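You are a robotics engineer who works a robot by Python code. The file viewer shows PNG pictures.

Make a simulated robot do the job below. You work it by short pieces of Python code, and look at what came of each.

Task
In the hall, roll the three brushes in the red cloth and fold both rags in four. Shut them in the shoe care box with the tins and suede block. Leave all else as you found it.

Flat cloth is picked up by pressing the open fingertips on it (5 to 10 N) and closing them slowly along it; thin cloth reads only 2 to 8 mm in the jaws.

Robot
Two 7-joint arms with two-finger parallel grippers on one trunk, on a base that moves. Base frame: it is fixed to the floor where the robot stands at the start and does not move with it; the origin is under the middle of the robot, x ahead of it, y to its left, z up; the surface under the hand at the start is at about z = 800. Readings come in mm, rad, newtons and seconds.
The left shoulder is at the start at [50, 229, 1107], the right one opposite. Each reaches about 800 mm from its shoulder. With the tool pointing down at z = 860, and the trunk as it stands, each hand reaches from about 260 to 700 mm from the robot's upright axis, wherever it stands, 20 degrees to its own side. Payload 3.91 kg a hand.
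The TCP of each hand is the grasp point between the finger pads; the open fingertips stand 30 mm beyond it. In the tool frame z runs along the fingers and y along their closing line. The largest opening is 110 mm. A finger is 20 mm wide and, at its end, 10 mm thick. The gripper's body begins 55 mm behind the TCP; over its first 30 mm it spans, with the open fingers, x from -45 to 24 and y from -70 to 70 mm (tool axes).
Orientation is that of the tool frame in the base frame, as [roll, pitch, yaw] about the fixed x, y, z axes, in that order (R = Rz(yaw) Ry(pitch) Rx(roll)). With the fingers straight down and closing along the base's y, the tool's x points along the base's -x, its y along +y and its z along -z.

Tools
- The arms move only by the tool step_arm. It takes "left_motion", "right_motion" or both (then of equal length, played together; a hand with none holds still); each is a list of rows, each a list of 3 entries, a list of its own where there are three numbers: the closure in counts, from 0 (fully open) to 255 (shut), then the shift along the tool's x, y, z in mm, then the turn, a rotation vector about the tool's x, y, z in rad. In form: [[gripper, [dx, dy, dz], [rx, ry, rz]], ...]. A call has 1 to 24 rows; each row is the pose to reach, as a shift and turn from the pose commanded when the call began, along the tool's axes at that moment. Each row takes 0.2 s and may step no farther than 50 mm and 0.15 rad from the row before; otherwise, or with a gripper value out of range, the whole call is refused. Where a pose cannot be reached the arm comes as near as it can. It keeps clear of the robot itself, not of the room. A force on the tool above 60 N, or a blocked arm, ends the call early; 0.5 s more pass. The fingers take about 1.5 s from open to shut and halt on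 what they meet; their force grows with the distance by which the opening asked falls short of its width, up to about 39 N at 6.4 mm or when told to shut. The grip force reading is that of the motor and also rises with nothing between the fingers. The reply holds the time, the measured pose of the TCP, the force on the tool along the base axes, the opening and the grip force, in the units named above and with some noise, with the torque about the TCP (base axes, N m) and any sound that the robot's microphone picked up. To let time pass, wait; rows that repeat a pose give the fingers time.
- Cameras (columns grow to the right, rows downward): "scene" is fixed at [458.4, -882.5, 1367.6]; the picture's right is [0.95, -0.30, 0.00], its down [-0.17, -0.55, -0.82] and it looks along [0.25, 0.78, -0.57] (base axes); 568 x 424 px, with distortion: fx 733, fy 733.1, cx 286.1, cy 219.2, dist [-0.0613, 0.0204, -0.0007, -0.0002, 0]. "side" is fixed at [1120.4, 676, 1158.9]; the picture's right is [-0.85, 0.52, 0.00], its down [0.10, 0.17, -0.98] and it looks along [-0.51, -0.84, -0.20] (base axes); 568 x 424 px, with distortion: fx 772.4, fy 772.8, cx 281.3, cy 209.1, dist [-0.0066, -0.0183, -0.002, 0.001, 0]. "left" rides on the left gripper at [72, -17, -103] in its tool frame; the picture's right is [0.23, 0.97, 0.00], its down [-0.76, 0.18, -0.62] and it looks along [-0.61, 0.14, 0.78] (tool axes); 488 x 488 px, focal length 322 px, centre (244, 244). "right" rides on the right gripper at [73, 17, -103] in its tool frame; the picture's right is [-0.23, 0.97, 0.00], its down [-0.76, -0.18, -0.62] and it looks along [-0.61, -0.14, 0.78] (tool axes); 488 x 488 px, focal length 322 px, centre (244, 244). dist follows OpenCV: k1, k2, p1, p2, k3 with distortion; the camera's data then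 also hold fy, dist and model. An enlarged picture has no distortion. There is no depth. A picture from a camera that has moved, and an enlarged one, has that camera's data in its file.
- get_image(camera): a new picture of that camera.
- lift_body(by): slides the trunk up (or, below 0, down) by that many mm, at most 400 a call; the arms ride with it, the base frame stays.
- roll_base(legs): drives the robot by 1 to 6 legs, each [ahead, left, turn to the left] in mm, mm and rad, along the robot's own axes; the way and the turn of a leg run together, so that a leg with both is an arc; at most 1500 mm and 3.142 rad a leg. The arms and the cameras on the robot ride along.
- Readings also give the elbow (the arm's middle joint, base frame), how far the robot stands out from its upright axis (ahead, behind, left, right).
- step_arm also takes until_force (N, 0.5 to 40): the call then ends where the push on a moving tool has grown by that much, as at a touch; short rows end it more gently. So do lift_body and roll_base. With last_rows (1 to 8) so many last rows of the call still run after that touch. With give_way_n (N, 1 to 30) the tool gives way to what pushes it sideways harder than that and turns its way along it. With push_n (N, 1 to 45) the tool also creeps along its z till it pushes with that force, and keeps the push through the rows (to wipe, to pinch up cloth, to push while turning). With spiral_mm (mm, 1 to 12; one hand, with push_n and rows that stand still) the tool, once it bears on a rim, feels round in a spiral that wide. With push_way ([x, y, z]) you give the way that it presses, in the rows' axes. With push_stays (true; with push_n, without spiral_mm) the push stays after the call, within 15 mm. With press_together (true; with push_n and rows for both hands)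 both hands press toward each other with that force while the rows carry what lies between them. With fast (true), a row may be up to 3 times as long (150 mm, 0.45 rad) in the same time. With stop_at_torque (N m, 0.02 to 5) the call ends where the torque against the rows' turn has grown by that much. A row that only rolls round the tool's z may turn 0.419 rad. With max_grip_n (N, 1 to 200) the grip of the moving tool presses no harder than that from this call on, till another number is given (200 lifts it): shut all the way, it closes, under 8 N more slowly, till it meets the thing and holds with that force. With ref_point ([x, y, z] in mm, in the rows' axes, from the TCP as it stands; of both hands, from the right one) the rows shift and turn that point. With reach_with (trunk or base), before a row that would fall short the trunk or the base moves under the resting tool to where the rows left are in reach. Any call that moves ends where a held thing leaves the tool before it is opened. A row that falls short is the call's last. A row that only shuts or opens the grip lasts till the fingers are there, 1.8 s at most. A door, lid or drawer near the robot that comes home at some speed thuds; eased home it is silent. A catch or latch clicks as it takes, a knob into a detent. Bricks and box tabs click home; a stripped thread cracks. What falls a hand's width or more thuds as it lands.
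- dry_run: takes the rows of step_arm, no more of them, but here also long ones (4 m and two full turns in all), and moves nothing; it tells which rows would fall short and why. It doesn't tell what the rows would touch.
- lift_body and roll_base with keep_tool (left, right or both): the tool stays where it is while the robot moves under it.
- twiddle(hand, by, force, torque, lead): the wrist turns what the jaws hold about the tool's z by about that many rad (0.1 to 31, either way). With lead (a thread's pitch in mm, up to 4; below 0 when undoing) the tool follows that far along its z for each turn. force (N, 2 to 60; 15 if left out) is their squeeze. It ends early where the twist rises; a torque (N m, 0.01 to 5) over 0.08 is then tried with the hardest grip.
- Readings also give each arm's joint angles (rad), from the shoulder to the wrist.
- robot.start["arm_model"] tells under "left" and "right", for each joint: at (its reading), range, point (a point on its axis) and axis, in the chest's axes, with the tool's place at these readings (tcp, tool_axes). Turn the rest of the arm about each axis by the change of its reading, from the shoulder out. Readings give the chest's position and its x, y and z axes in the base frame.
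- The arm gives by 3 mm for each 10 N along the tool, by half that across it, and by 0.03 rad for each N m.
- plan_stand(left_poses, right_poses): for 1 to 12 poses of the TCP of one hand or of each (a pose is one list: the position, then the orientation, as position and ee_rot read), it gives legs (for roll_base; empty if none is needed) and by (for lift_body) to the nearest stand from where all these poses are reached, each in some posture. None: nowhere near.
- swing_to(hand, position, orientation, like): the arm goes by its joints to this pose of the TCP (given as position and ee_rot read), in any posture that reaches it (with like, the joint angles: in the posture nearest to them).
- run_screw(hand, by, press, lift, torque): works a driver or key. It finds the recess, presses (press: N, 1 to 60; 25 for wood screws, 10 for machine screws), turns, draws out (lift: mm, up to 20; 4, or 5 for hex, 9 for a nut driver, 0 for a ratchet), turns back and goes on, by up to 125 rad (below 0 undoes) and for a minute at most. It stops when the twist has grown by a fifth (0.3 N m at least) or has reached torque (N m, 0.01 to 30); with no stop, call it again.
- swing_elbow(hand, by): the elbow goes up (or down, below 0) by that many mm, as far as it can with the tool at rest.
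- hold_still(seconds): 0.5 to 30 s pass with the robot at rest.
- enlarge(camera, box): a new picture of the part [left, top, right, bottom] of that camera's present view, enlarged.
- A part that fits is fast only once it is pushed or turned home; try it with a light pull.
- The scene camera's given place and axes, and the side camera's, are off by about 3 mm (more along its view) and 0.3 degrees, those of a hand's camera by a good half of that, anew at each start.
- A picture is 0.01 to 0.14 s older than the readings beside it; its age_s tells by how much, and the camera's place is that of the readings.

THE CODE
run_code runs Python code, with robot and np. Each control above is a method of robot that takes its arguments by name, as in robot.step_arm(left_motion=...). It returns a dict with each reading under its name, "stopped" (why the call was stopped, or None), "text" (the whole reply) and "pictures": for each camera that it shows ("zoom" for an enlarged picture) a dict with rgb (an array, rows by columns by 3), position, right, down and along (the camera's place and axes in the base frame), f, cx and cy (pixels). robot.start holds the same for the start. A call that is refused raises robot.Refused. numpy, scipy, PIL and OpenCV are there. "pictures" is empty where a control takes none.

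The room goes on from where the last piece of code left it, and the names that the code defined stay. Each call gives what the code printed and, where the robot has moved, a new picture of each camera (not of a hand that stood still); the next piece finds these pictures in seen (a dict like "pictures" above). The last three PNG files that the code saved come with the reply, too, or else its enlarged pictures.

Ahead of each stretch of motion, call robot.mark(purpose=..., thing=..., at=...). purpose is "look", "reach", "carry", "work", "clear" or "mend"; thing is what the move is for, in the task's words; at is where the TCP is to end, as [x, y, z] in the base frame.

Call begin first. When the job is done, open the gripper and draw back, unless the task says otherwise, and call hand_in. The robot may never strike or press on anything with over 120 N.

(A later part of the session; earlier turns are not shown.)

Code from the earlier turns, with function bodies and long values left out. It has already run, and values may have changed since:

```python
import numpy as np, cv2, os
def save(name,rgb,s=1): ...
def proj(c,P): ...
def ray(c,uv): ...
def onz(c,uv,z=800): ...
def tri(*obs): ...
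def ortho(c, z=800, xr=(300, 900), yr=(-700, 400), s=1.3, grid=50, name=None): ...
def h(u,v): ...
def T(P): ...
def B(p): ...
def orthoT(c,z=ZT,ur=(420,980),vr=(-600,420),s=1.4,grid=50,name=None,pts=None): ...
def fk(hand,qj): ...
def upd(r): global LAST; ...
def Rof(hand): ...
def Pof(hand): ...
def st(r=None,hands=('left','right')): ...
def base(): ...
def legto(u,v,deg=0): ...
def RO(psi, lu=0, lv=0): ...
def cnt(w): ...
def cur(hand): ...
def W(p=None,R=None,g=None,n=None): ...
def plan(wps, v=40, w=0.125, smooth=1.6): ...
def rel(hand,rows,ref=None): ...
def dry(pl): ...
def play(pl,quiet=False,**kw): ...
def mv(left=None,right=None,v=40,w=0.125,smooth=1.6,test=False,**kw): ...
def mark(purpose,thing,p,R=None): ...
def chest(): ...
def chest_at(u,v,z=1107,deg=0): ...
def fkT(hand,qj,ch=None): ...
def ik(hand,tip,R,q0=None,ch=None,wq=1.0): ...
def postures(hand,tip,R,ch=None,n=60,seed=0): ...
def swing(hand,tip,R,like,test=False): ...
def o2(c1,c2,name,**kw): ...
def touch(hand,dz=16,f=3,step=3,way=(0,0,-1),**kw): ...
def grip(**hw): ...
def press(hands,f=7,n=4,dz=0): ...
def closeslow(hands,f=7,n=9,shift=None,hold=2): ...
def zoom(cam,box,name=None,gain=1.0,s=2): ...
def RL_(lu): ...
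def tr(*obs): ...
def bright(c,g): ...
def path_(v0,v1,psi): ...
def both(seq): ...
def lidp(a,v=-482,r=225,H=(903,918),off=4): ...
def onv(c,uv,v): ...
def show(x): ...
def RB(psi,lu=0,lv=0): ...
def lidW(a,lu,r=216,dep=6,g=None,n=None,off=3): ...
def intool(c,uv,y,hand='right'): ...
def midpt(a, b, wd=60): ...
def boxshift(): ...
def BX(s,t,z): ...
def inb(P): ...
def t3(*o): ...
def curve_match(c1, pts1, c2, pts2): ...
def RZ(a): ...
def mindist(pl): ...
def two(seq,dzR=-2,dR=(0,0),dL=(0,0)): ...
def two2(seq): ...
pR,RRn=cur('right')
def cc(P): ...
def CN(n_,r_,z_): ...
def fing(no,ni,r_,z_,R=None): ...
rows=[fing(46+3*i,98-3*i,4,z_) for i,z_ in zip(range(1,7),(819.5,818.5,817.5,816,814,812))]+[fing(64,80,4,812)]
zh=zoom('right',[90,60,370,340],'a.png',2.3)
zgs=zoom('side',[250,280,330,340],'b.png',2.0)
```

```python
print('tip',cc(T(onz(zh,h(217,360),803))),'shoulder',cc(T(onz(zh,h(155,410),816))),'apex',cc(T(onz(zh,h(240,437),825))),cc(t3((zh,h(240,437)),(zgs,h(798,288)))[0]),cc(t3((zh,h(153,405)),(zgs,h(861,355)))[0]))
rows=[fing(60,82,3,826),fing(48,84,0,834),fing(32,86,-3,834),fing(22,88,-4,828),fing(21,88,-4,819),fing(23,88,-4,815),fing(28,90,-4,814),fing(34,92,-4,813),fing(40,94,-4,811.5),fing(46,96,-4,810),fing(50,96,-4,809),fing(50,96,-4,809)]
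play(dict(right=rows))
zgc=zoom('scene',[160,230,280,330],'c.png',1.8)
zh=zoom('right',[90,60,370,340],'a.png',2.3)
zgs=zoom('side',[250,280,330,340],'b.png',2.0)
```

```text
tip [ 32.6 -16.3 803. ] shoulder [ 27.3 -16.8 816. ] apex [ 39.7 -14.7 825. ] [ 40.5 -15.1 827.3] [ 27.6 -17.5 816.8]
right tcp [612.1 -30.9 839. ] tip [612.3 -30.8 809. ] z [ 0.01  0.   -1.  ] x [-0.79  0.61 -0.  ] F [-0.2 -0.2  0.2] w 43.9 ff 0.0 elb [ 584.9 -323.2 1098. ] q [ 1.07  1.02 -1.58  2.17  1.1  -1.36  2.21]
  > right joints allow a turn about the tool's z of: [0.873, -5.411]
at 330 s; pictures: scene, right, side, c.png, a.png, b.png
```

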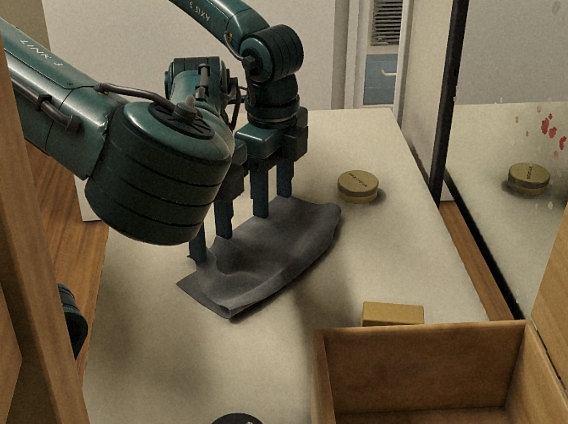

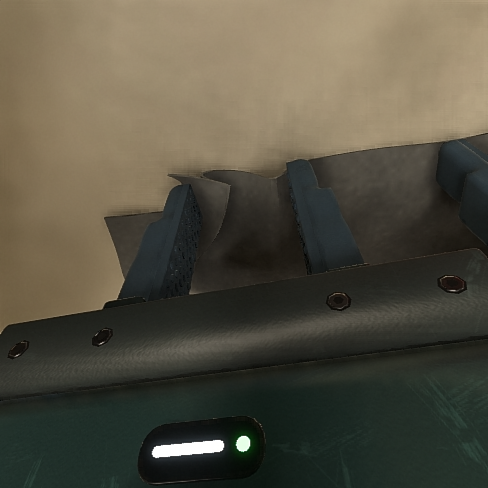

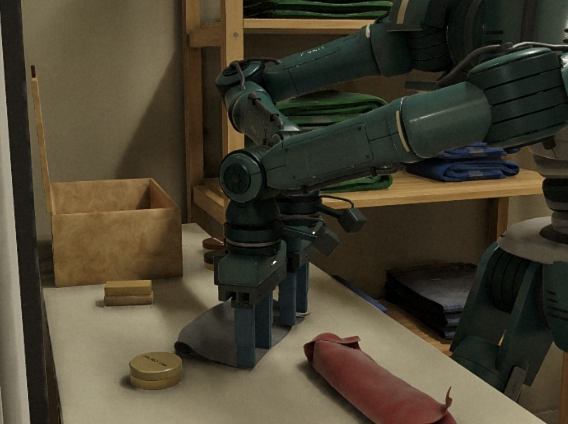

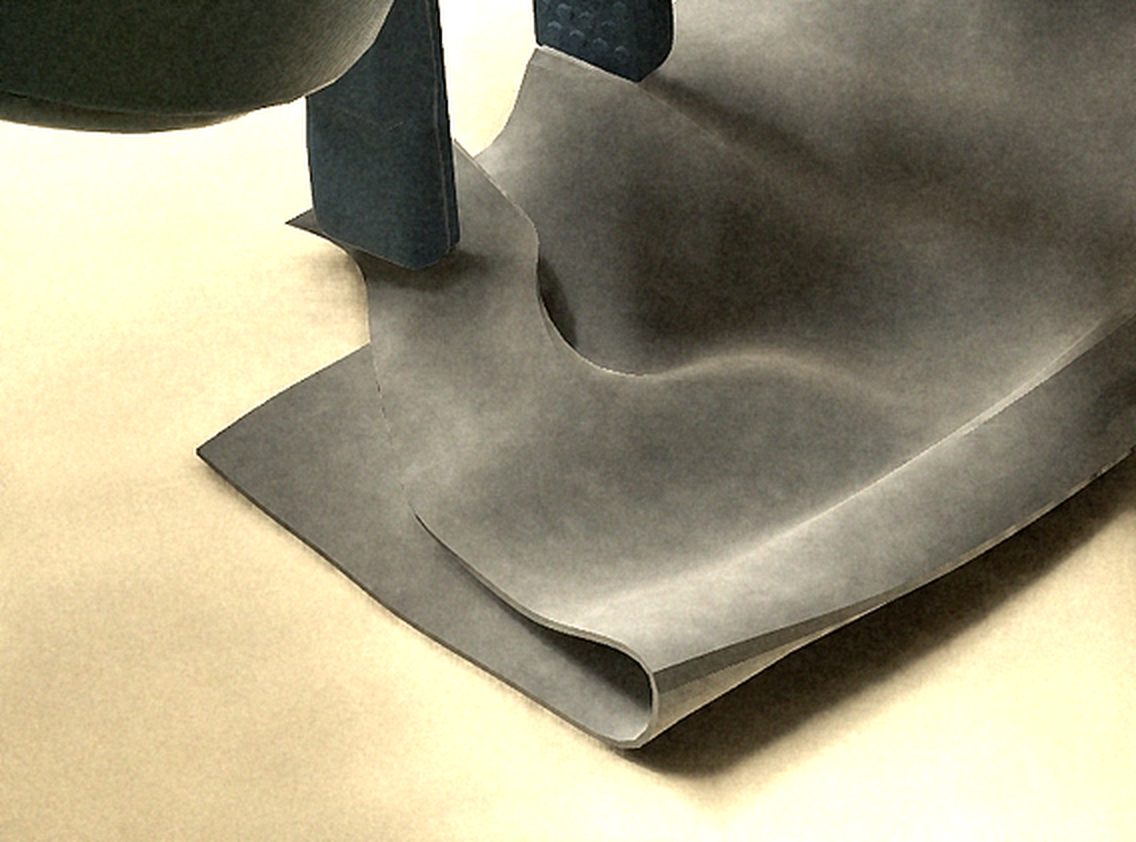

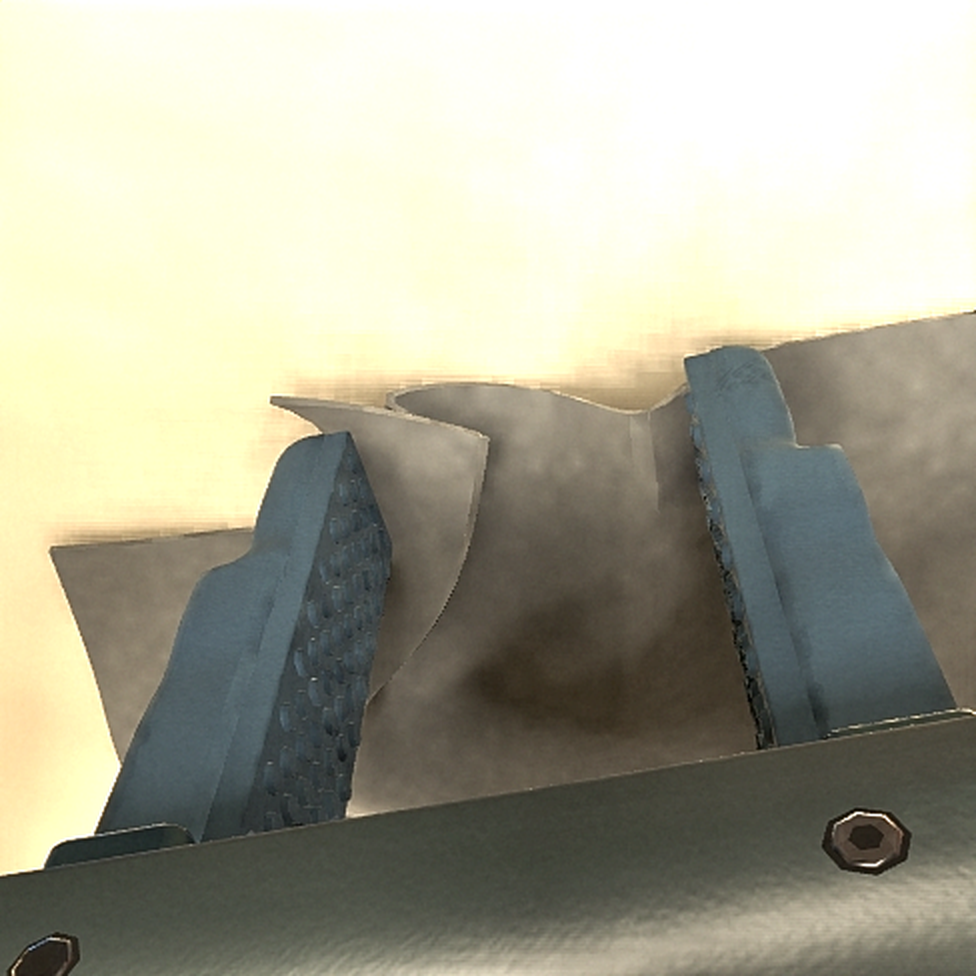

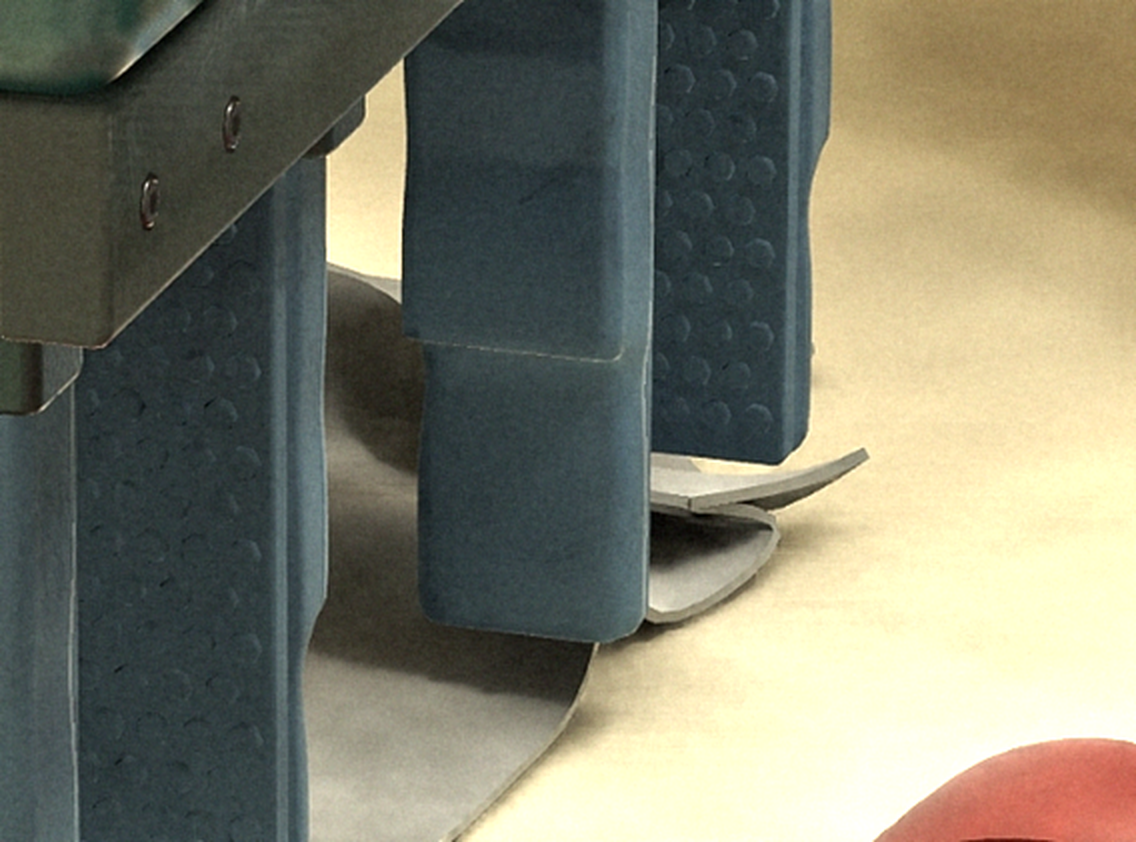

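```python
cs={k:robot.get_image(camera=k)['pictures'][k] for k in ('scene','side','left','right')}
print(cc(cur('right')[0]), cc(cur('left')[0]))
st()
save('a.png',cs['right']['rgb'],2)
save('b.png',cs['scene']['rgb'],2)
save('c.png',cs['side']['rgb'],2)
```

```text
[ 72.5  -4.  809. ] [206.8   2.8 801.5]
left tcp [699.4  71.6 831.5] tip [699.4  71.5 801.5] z [-0. -0. -1.] x [-0.8  0.6  0. ] F [-0.7 -0.6  3.4] w 49.9 ff 0.1 elb [ 499.3  276.7 1114. ] q [ 1.35 -0.33 -1.87  0.85 -1.58  1.26 -2.92]
right tcp [612.1 -30.9 839. ] tip [612.3 -30.8 809. ] z [ 0.01  0.   -1.  ] x [-0.79  0.61 -0.  ] F [-0.2 -0.2  0.2] w 43.9 ff 0.0 elb [ 584.9 -323.2 1098. ] q [ 1.07  1.02 -1.58  2.17  1.1  -1.36  2.21]
at 330 s; pictures: a.png, b.png, c.png
```

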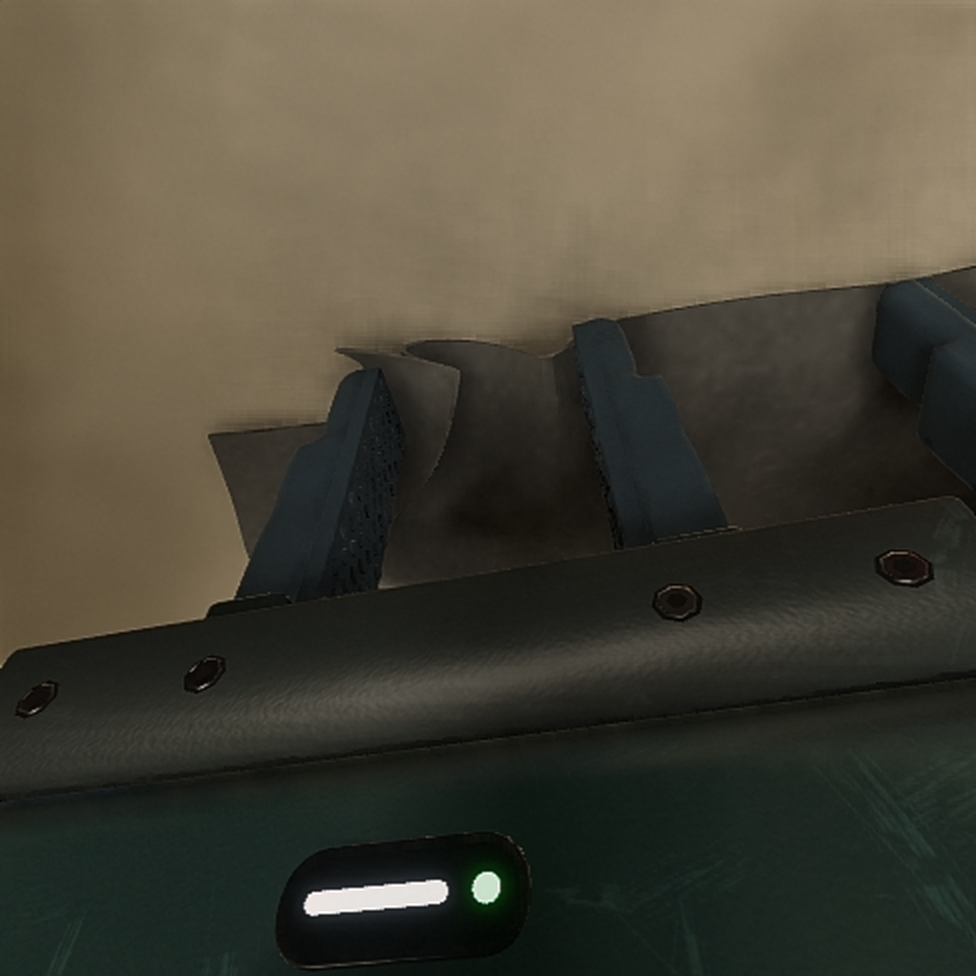

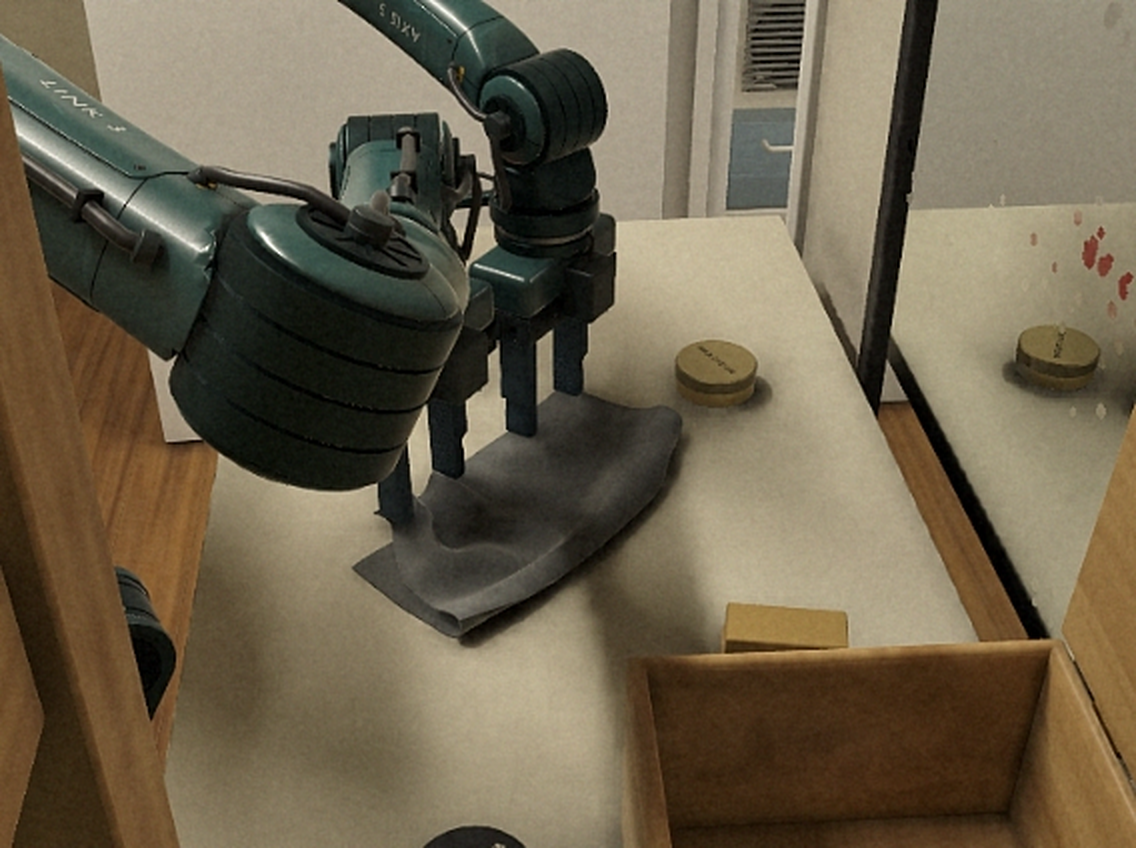

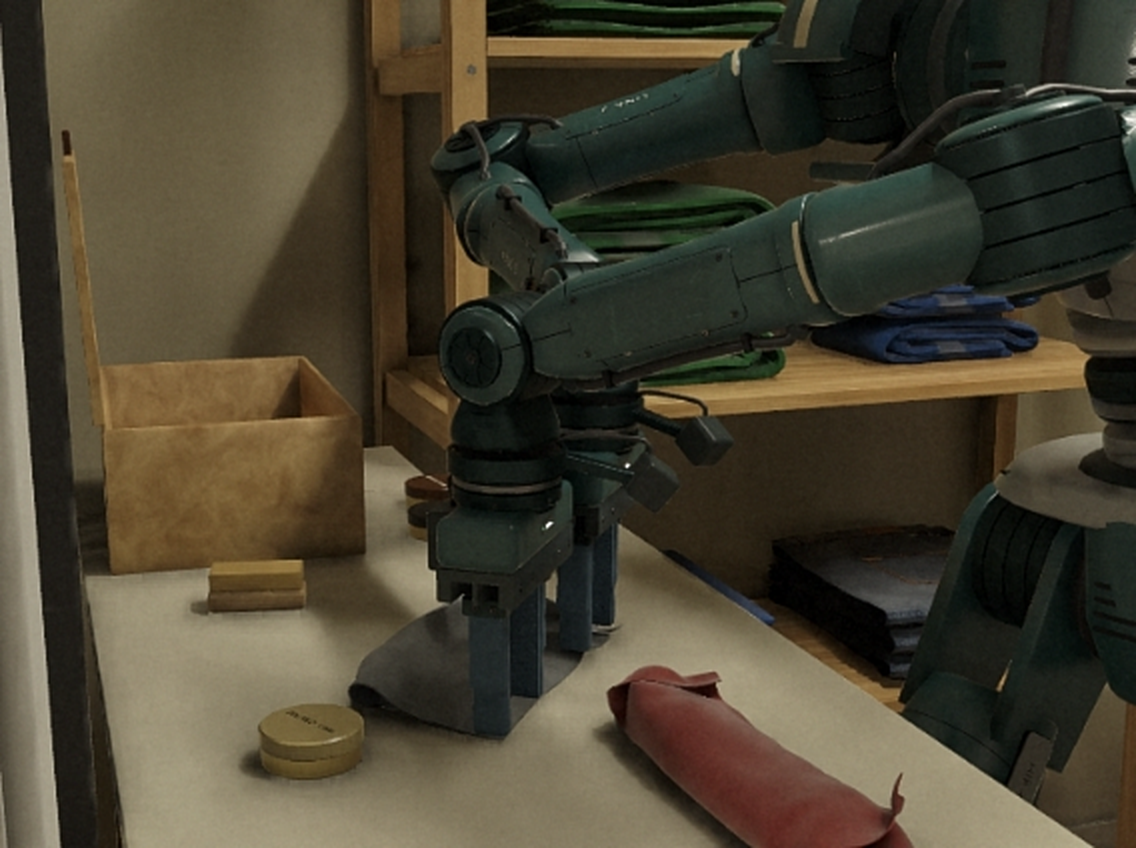

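```python
z1=zoom('right',[90,130,330,330],'a.png',1.6)
z2=zoom('scene',[160,215,280,330],'b.png',1.5)
z3=zoom('left',[0,100,240,300],'c.png',1.5)
```

```text
at 330 s; pictures: a.png, b.png, c.png
```

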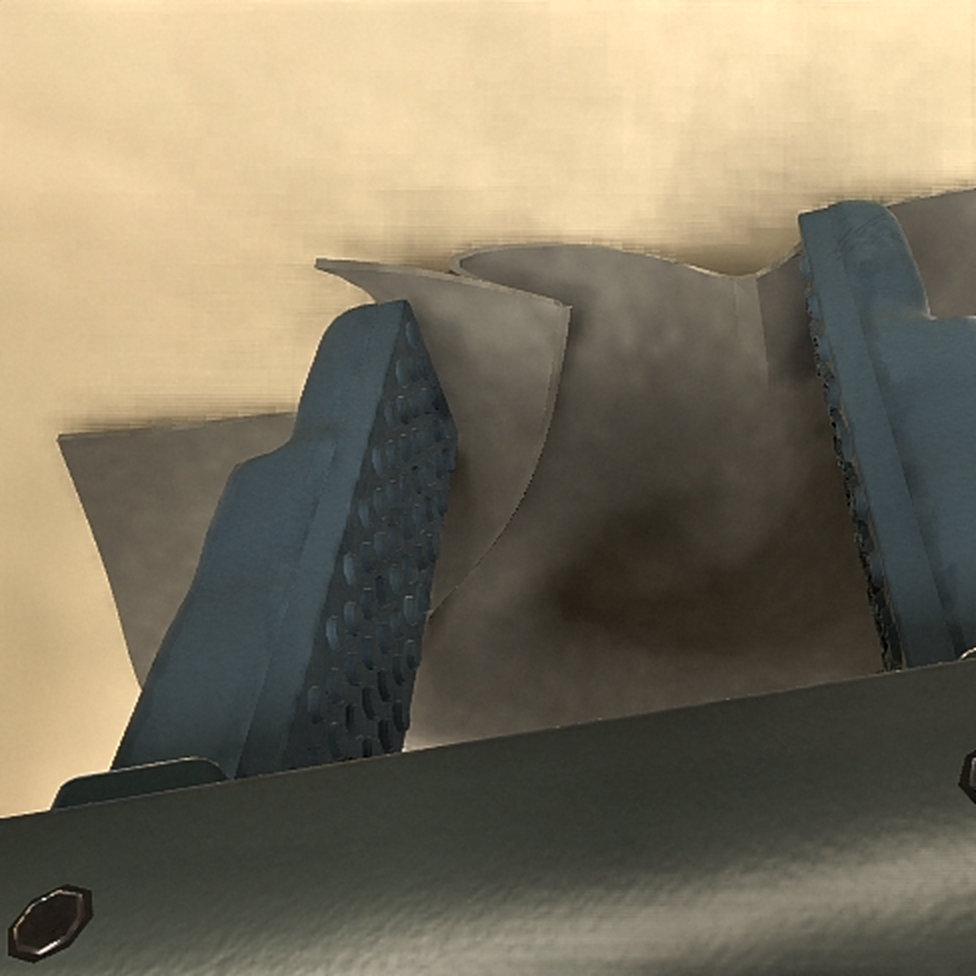

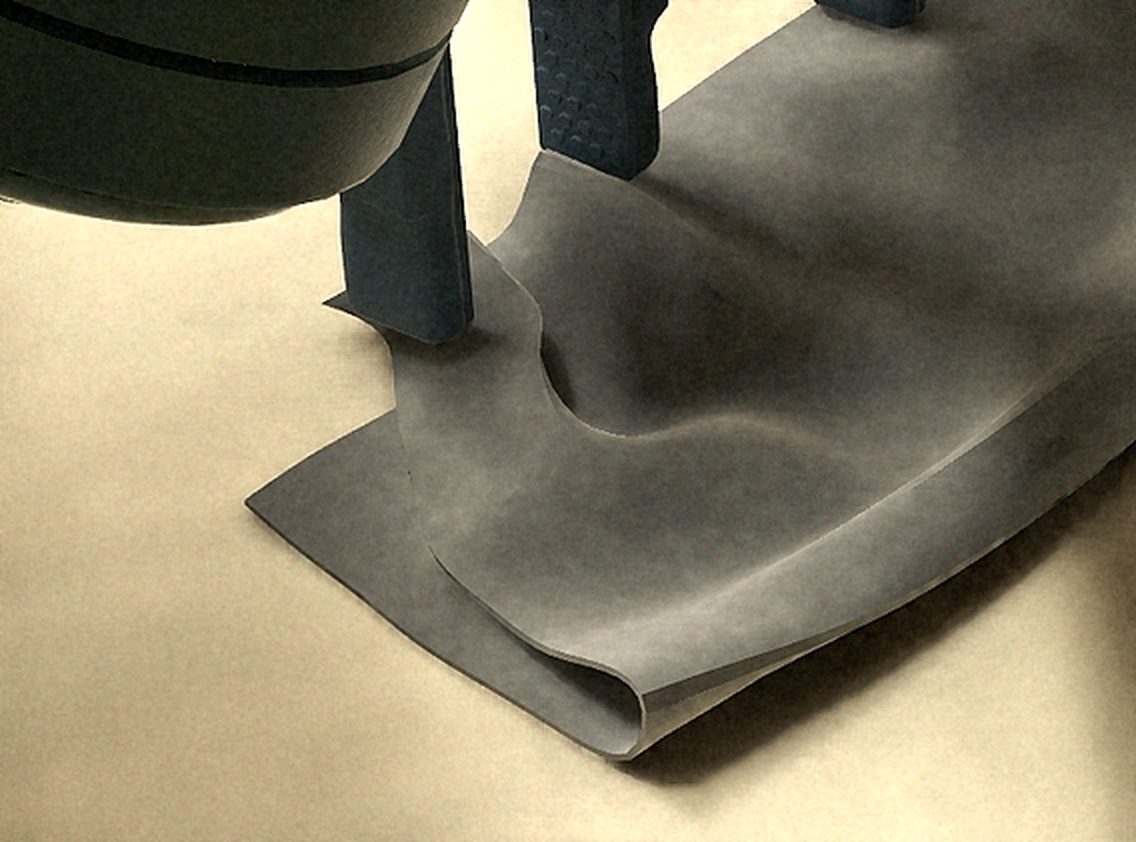

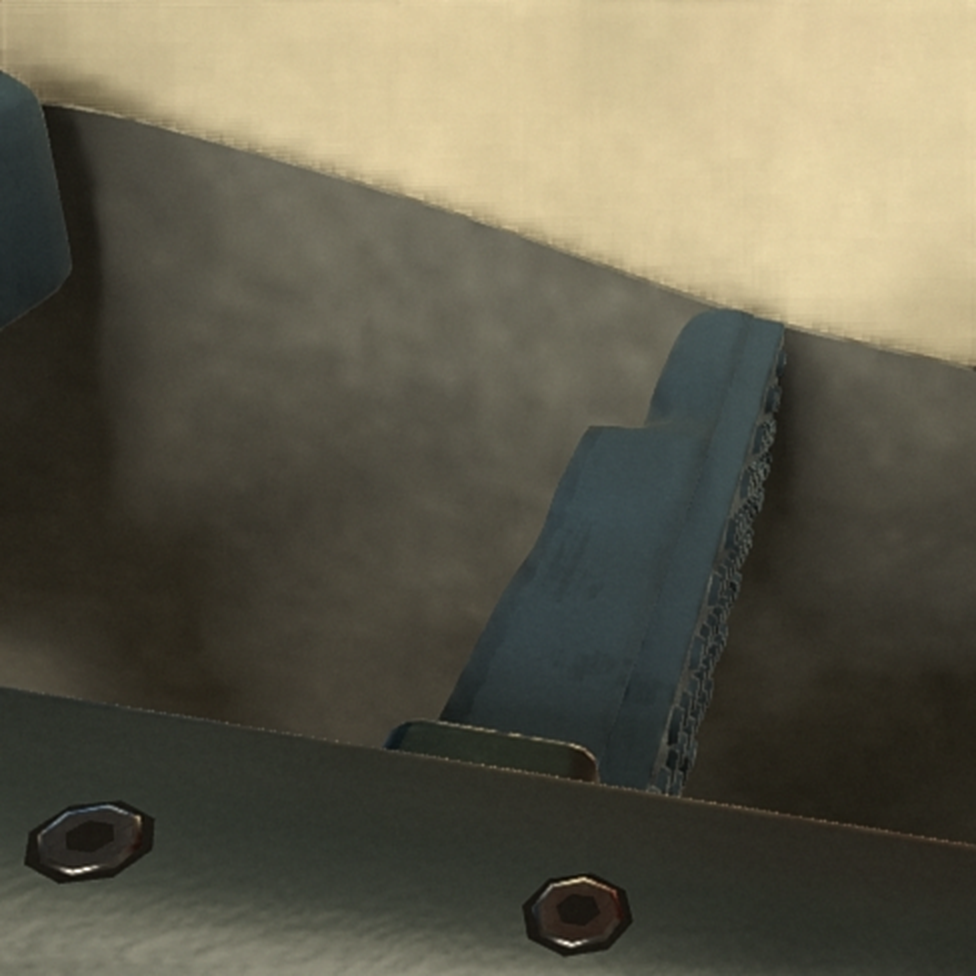

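```python
print(RRn.round(2))
p_end=fing(12,95,0,802)[0]
mark('mend','grey rag',p_end)
rows=[fing(49,94.5,-5,806),fing(48,94.5,-5,803.5),fing(48,94.5,-5,803),fing(48,94.5,-5,803)]
for i in range(1,9): rows.append(fing(48-36*i/8,94.5,-5+3*i/8,803))
rows+= [rows[-1]]
r=play(dict(right=rows),push_n=3)
print(cc(cur('right')[0]))
z1=zoom('right',[40,110,340,360],'a.png',1.6)
z2=zoom('scene',[150,200,290,330],'b.png',1.5)
```

```text
[[-0.79  0.61  0.01]
 [ 0.61  0.79  0.01]
 [ 0.    0.01 -1.  ]]
right tcp [602.7 -46.4 833.3] tip [602.8 -46.1 803.3] z [ 0.    0.01 -1.  ] x [-0.79  0.61  0.  ] F [0.7 1.9 5.3] w 82.6 ff 0.0 elb [ 573.7 -337.1 1100. ] q [ 1.04  1.08 -1.59  2.21  1.07 -1.33  2.19]
  > right joints allow a turn about the tool's z of: [0.873, -5.411]
[ 54.6  -2.2 803.3]
at 333 s; pictures: scene, right, side, a.png, b.png
```

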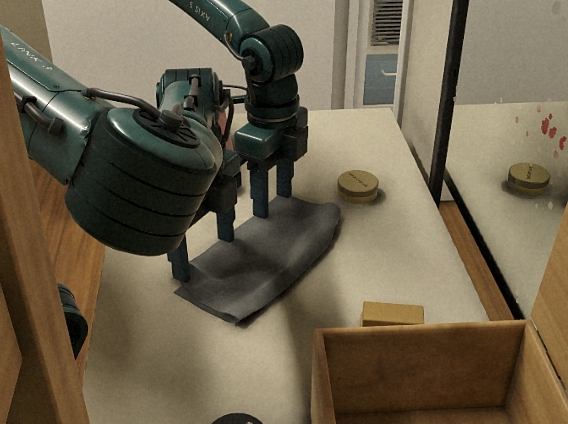

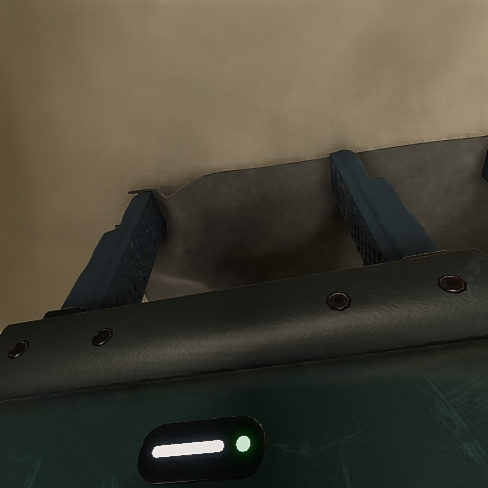

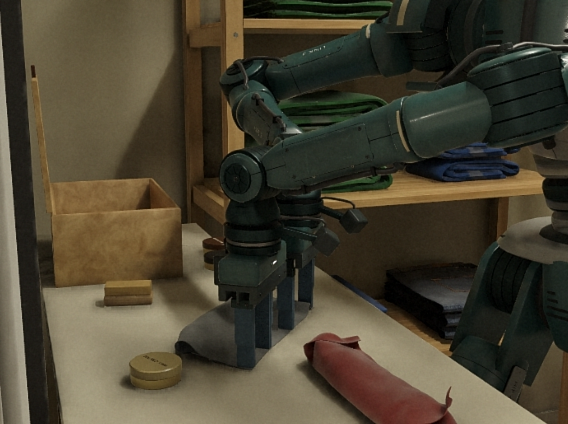

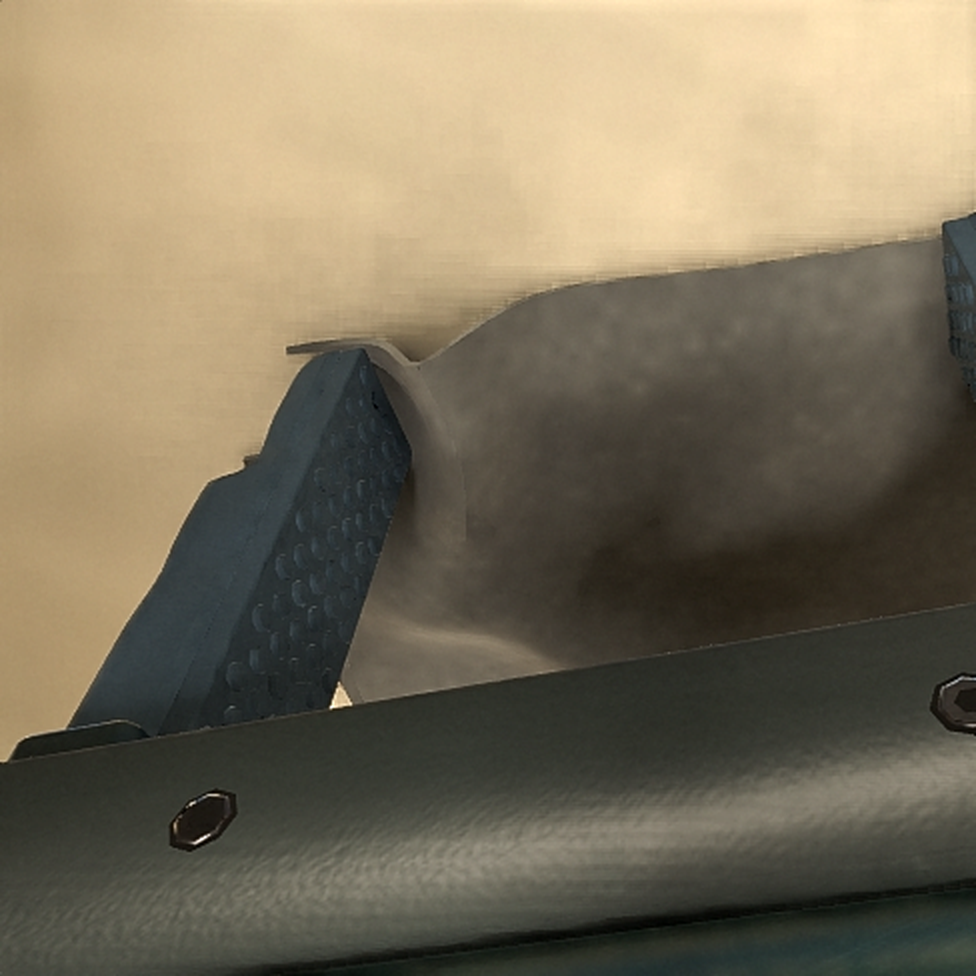

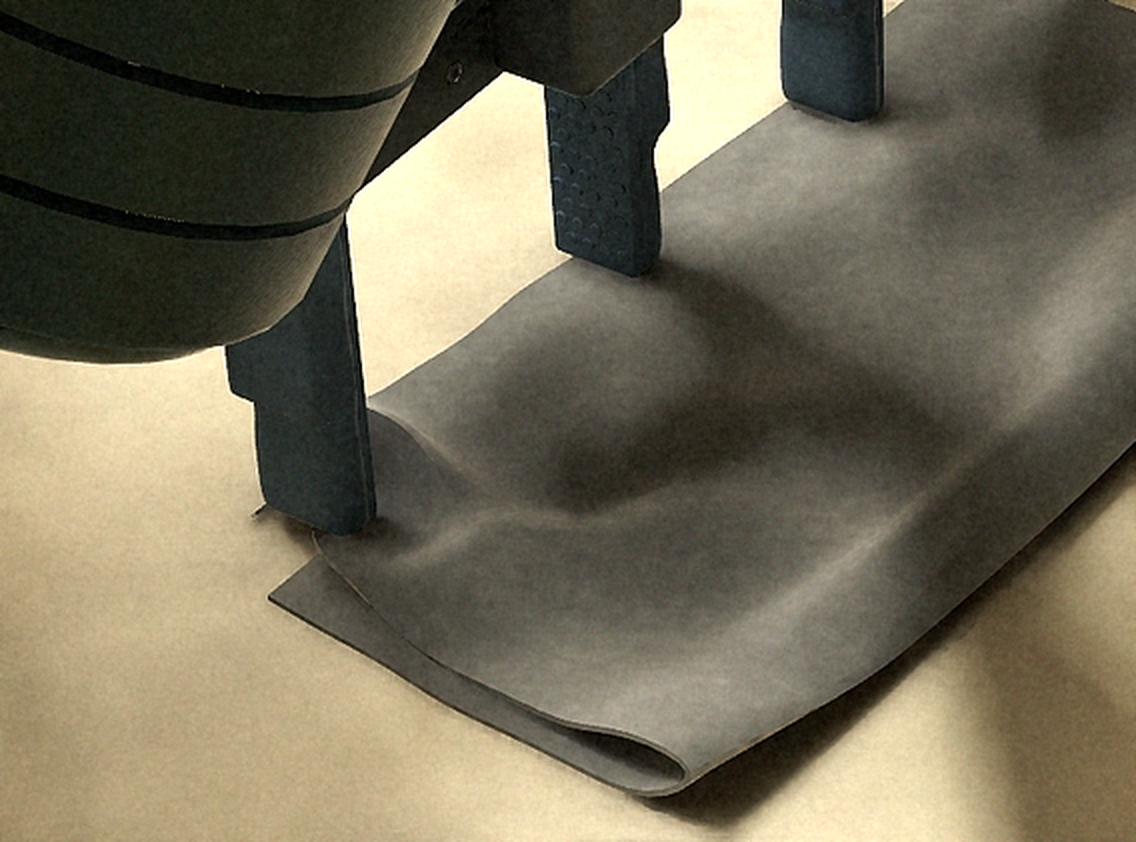

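```python
rows=[fing(12-8*i/3,94.5,-2+1*i/3,803.3) for i in (1,2,3)]; rows+=[rows[-1]]
r=play(dict(right=rows),push_n=2.5,quiet=True)
pr,Rr=cur('right'); pl_,Rl=cur('left')
mark('clear','grey rag',CN(100,45,870))
wl=[W(pl_+[0,0,25]),W([690,130,900]),W([660,215,960],RO(160),g=60)]
wr=[W(pr+[0,0,25]),W(CN(60,15,865)),W(CN(95,40,890),g=56)]
mv(left=wl,right=wr,test=True)
r=mv(left=wl,right=wr)
z2=zoom('scene',[150,170,370,340],'b.png',1.5)
z3=zoom('side',[150,280,340,400],'c.png',1.5)
```

```text
8 rows; dry: every row is in reach
left tcp [660.7 214.7 989.4] tip [660.7 214.8 959.4] z [ 0.    0.01 -1.  ] x [-0.94  0.34  0.  ] F [-0.3 -0.1  0.4] w 59.5 ff 0.0 elb [ 469.3  442.3 1214.9] q [ 1.68  0.22 -1.73  1.52 -1.46  1.45 -2.55]
right tcp [659.8 -40.3 919.9] tip [659.9 -40.1 889.9] z [ 0.    0.01 -1.  ] x [-0.79  0.61  0.  ] F [-0.   0.1 -0.5] w 56.4 ff 0.1 elb [ 586.9 -332.3 1129. ] q [ 1.22  1.07 -1.42  2.13  1.34 -1.52  2.05]
  > left joints allow a turn about the tool's z of: [0.349, -5.934]
  > right joints allow a turn about the tool's z of: [0.873, -5.061]
at 336 s; pictures: scene, right, left, side, b.png, c.png
```

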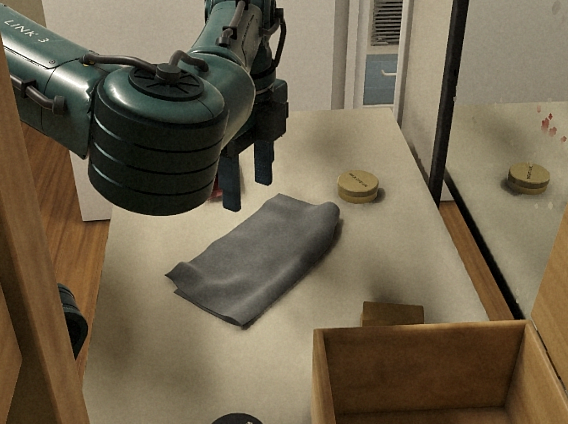

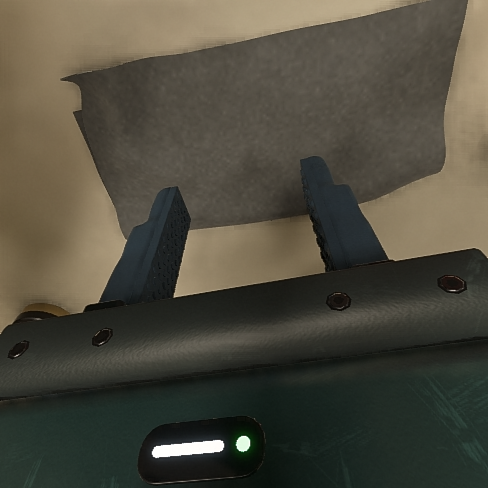

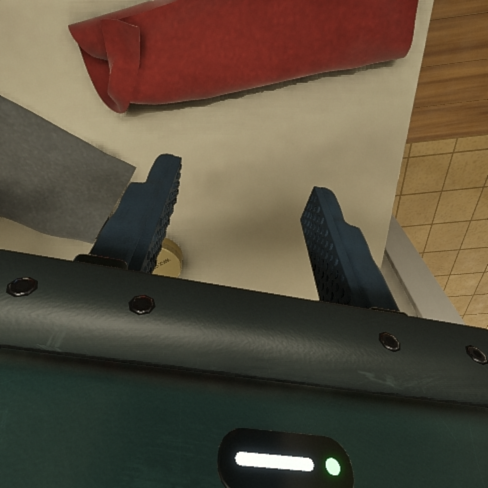

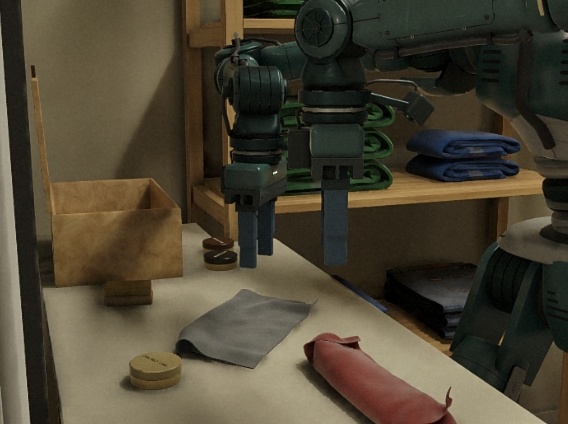

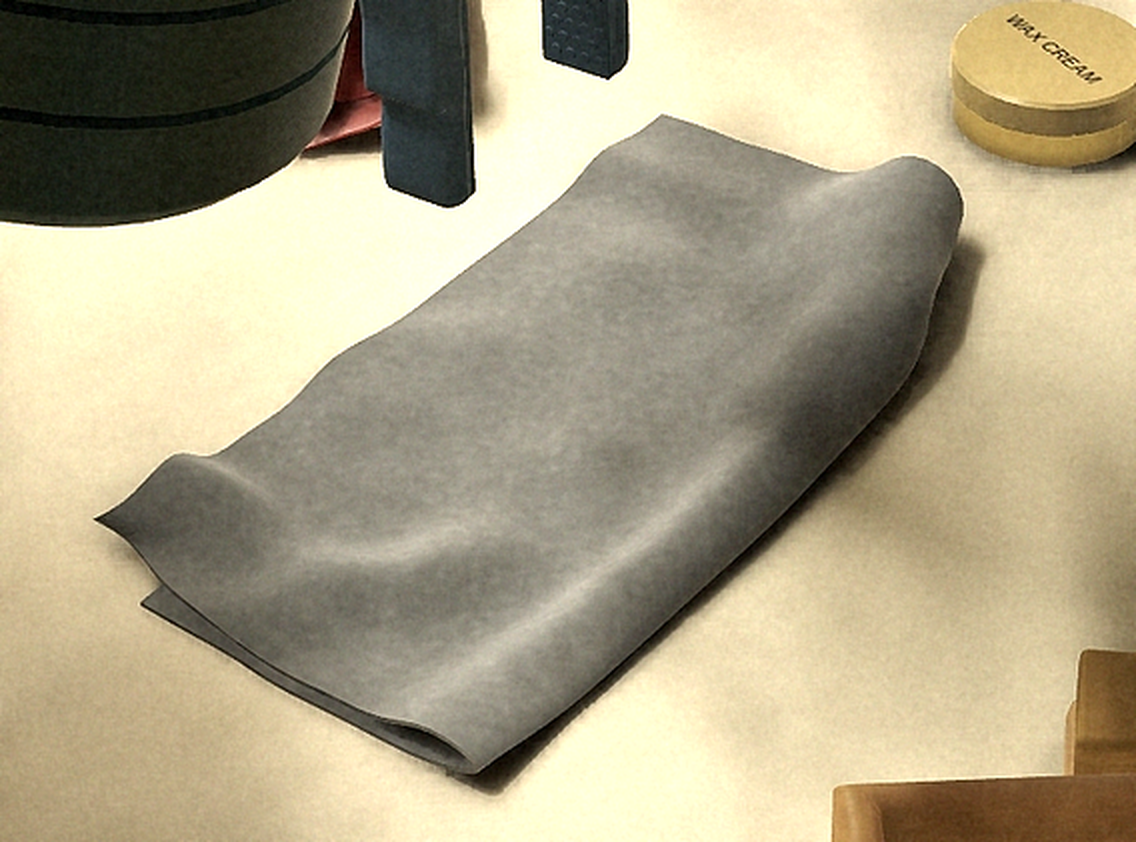

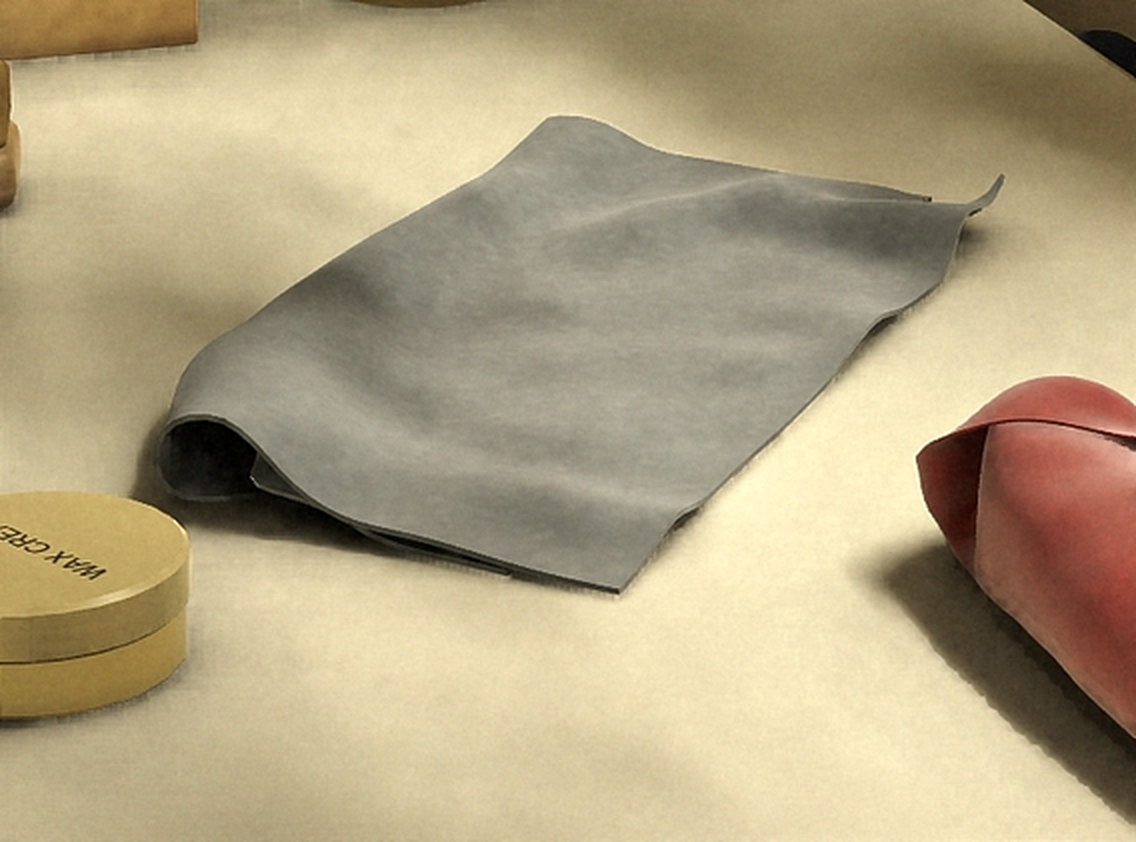

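```python
cr=robot.get_image(camera='right')['pictures']['right']
save('a.png',np.clip(cr['rgb']*1.5,0,255).astype(np.uint8),2)
pts={'topR':((97,518),(1002,176)),'botR':((141,604),(931,199)),'topL':((664,115),(620,590))}
for k,(a,b) in pts.items():
    P=t3((z2,h(*a)),(z3,h(*b))) if False else None
im=orthoT(cr,z=804,ur=(520,840),vr=(-200,130),s=3,name='b.png')
```

```text
at 336 s; pictures: a.png, b.png
```

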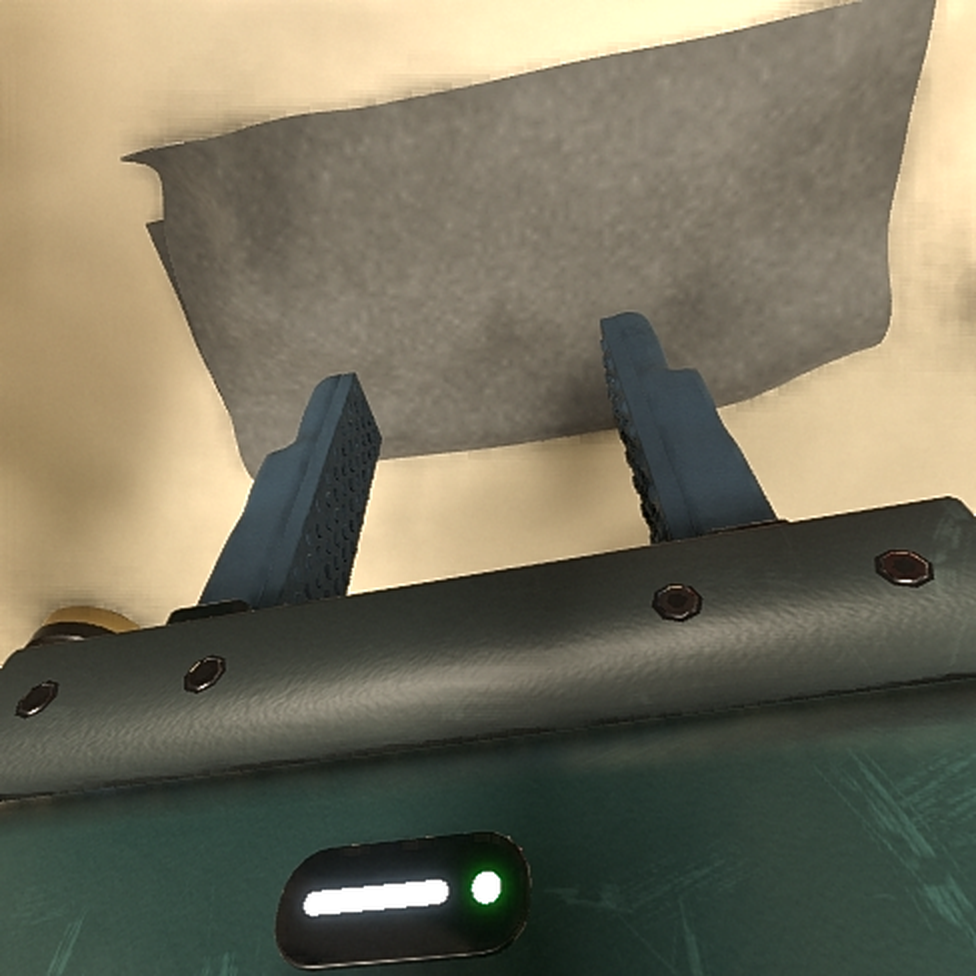

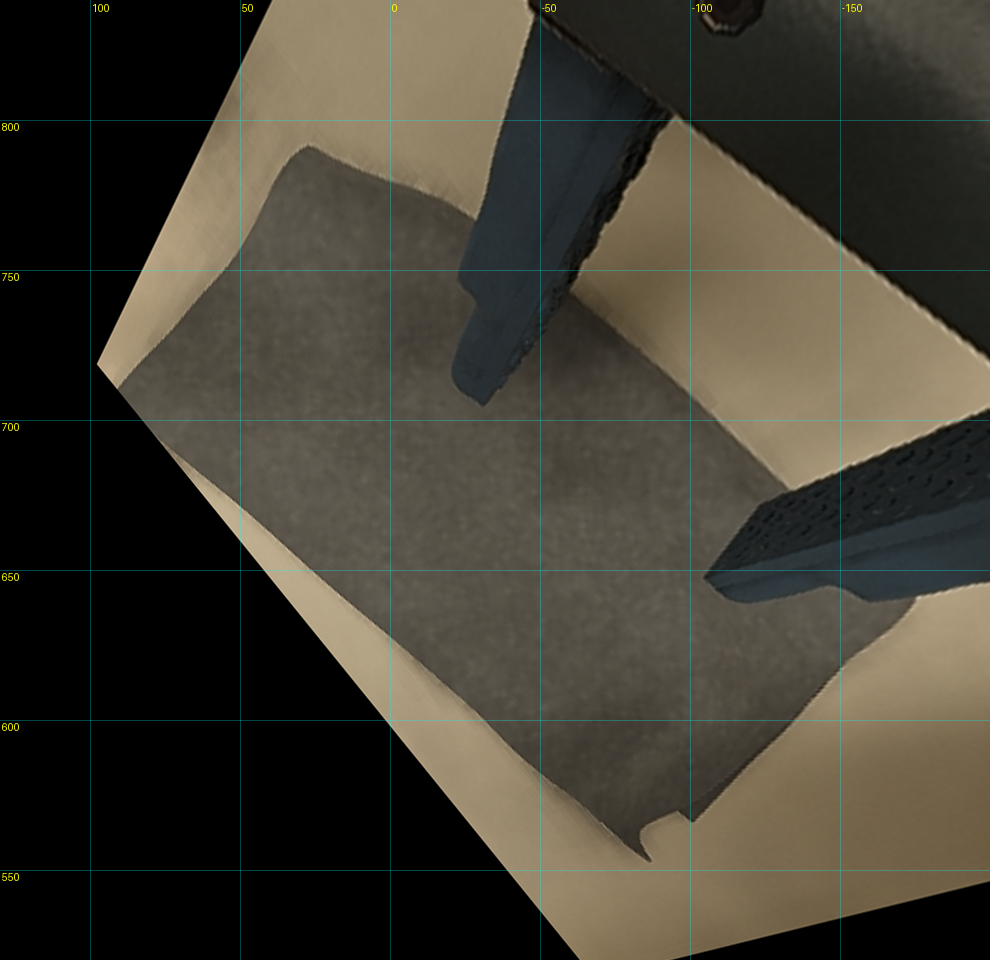

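```python
Pg=np.array([677.7,-42,0]); Rg=RO(140)
mark('reach','grey rag',Pg+[0,0,802])
r=mv(right=[W(Pg+[0,0,835],Rg,g=54),W(Pg+[0,0,808])],quiet=True)
r=touch('right',dz=9,f=3,step=3,quiet=True)
r=press(['right'],f=10,n=4)
mark('work','grey rag',Pg+[0,0,802])
r=closeslow(['right'],f=10,n=12)
z2=zoom('scene',[150,170,370,340],'b.png',1.5)
z3=zoom('side',[150,280,340,400],'c.png',1.5)
```

```text
right tcp [678.6 -42.4 832.6] tip [678.8 -42.5 802.6] z [ 0.01 -0.   -1.  ] x [-0.77  0.64 -0.01] F [-0.8 -1.9  9.6] w 53.3 ff 0.3 elb [ 589.2 -319.4 1100.1] q [ 1.09  1.   -1.52  1.95  1.18 -1.33  2.02]
  > right joints allow a turn about the tool's z of: [1.047, -5.061]
right tcp [679.2 -40.9 832.3] tip [679.5 -40.7 802.3] z [ 0.01  0.01 -1.  ] x [-0.77  0.64 -0.  ] F [ 0.   0.  10.5] w 2.4 ff 39.2 elb [ 589.1 -318.4 1098.9] q [ 1.08  1.   -1.52  1.94  1.18 -1.33  2.02]
  > right joints allow a turn about the tool's z of: [1.047, -5.061]
at 345 s; pictures: scene, right, side, b.png, c.png
```

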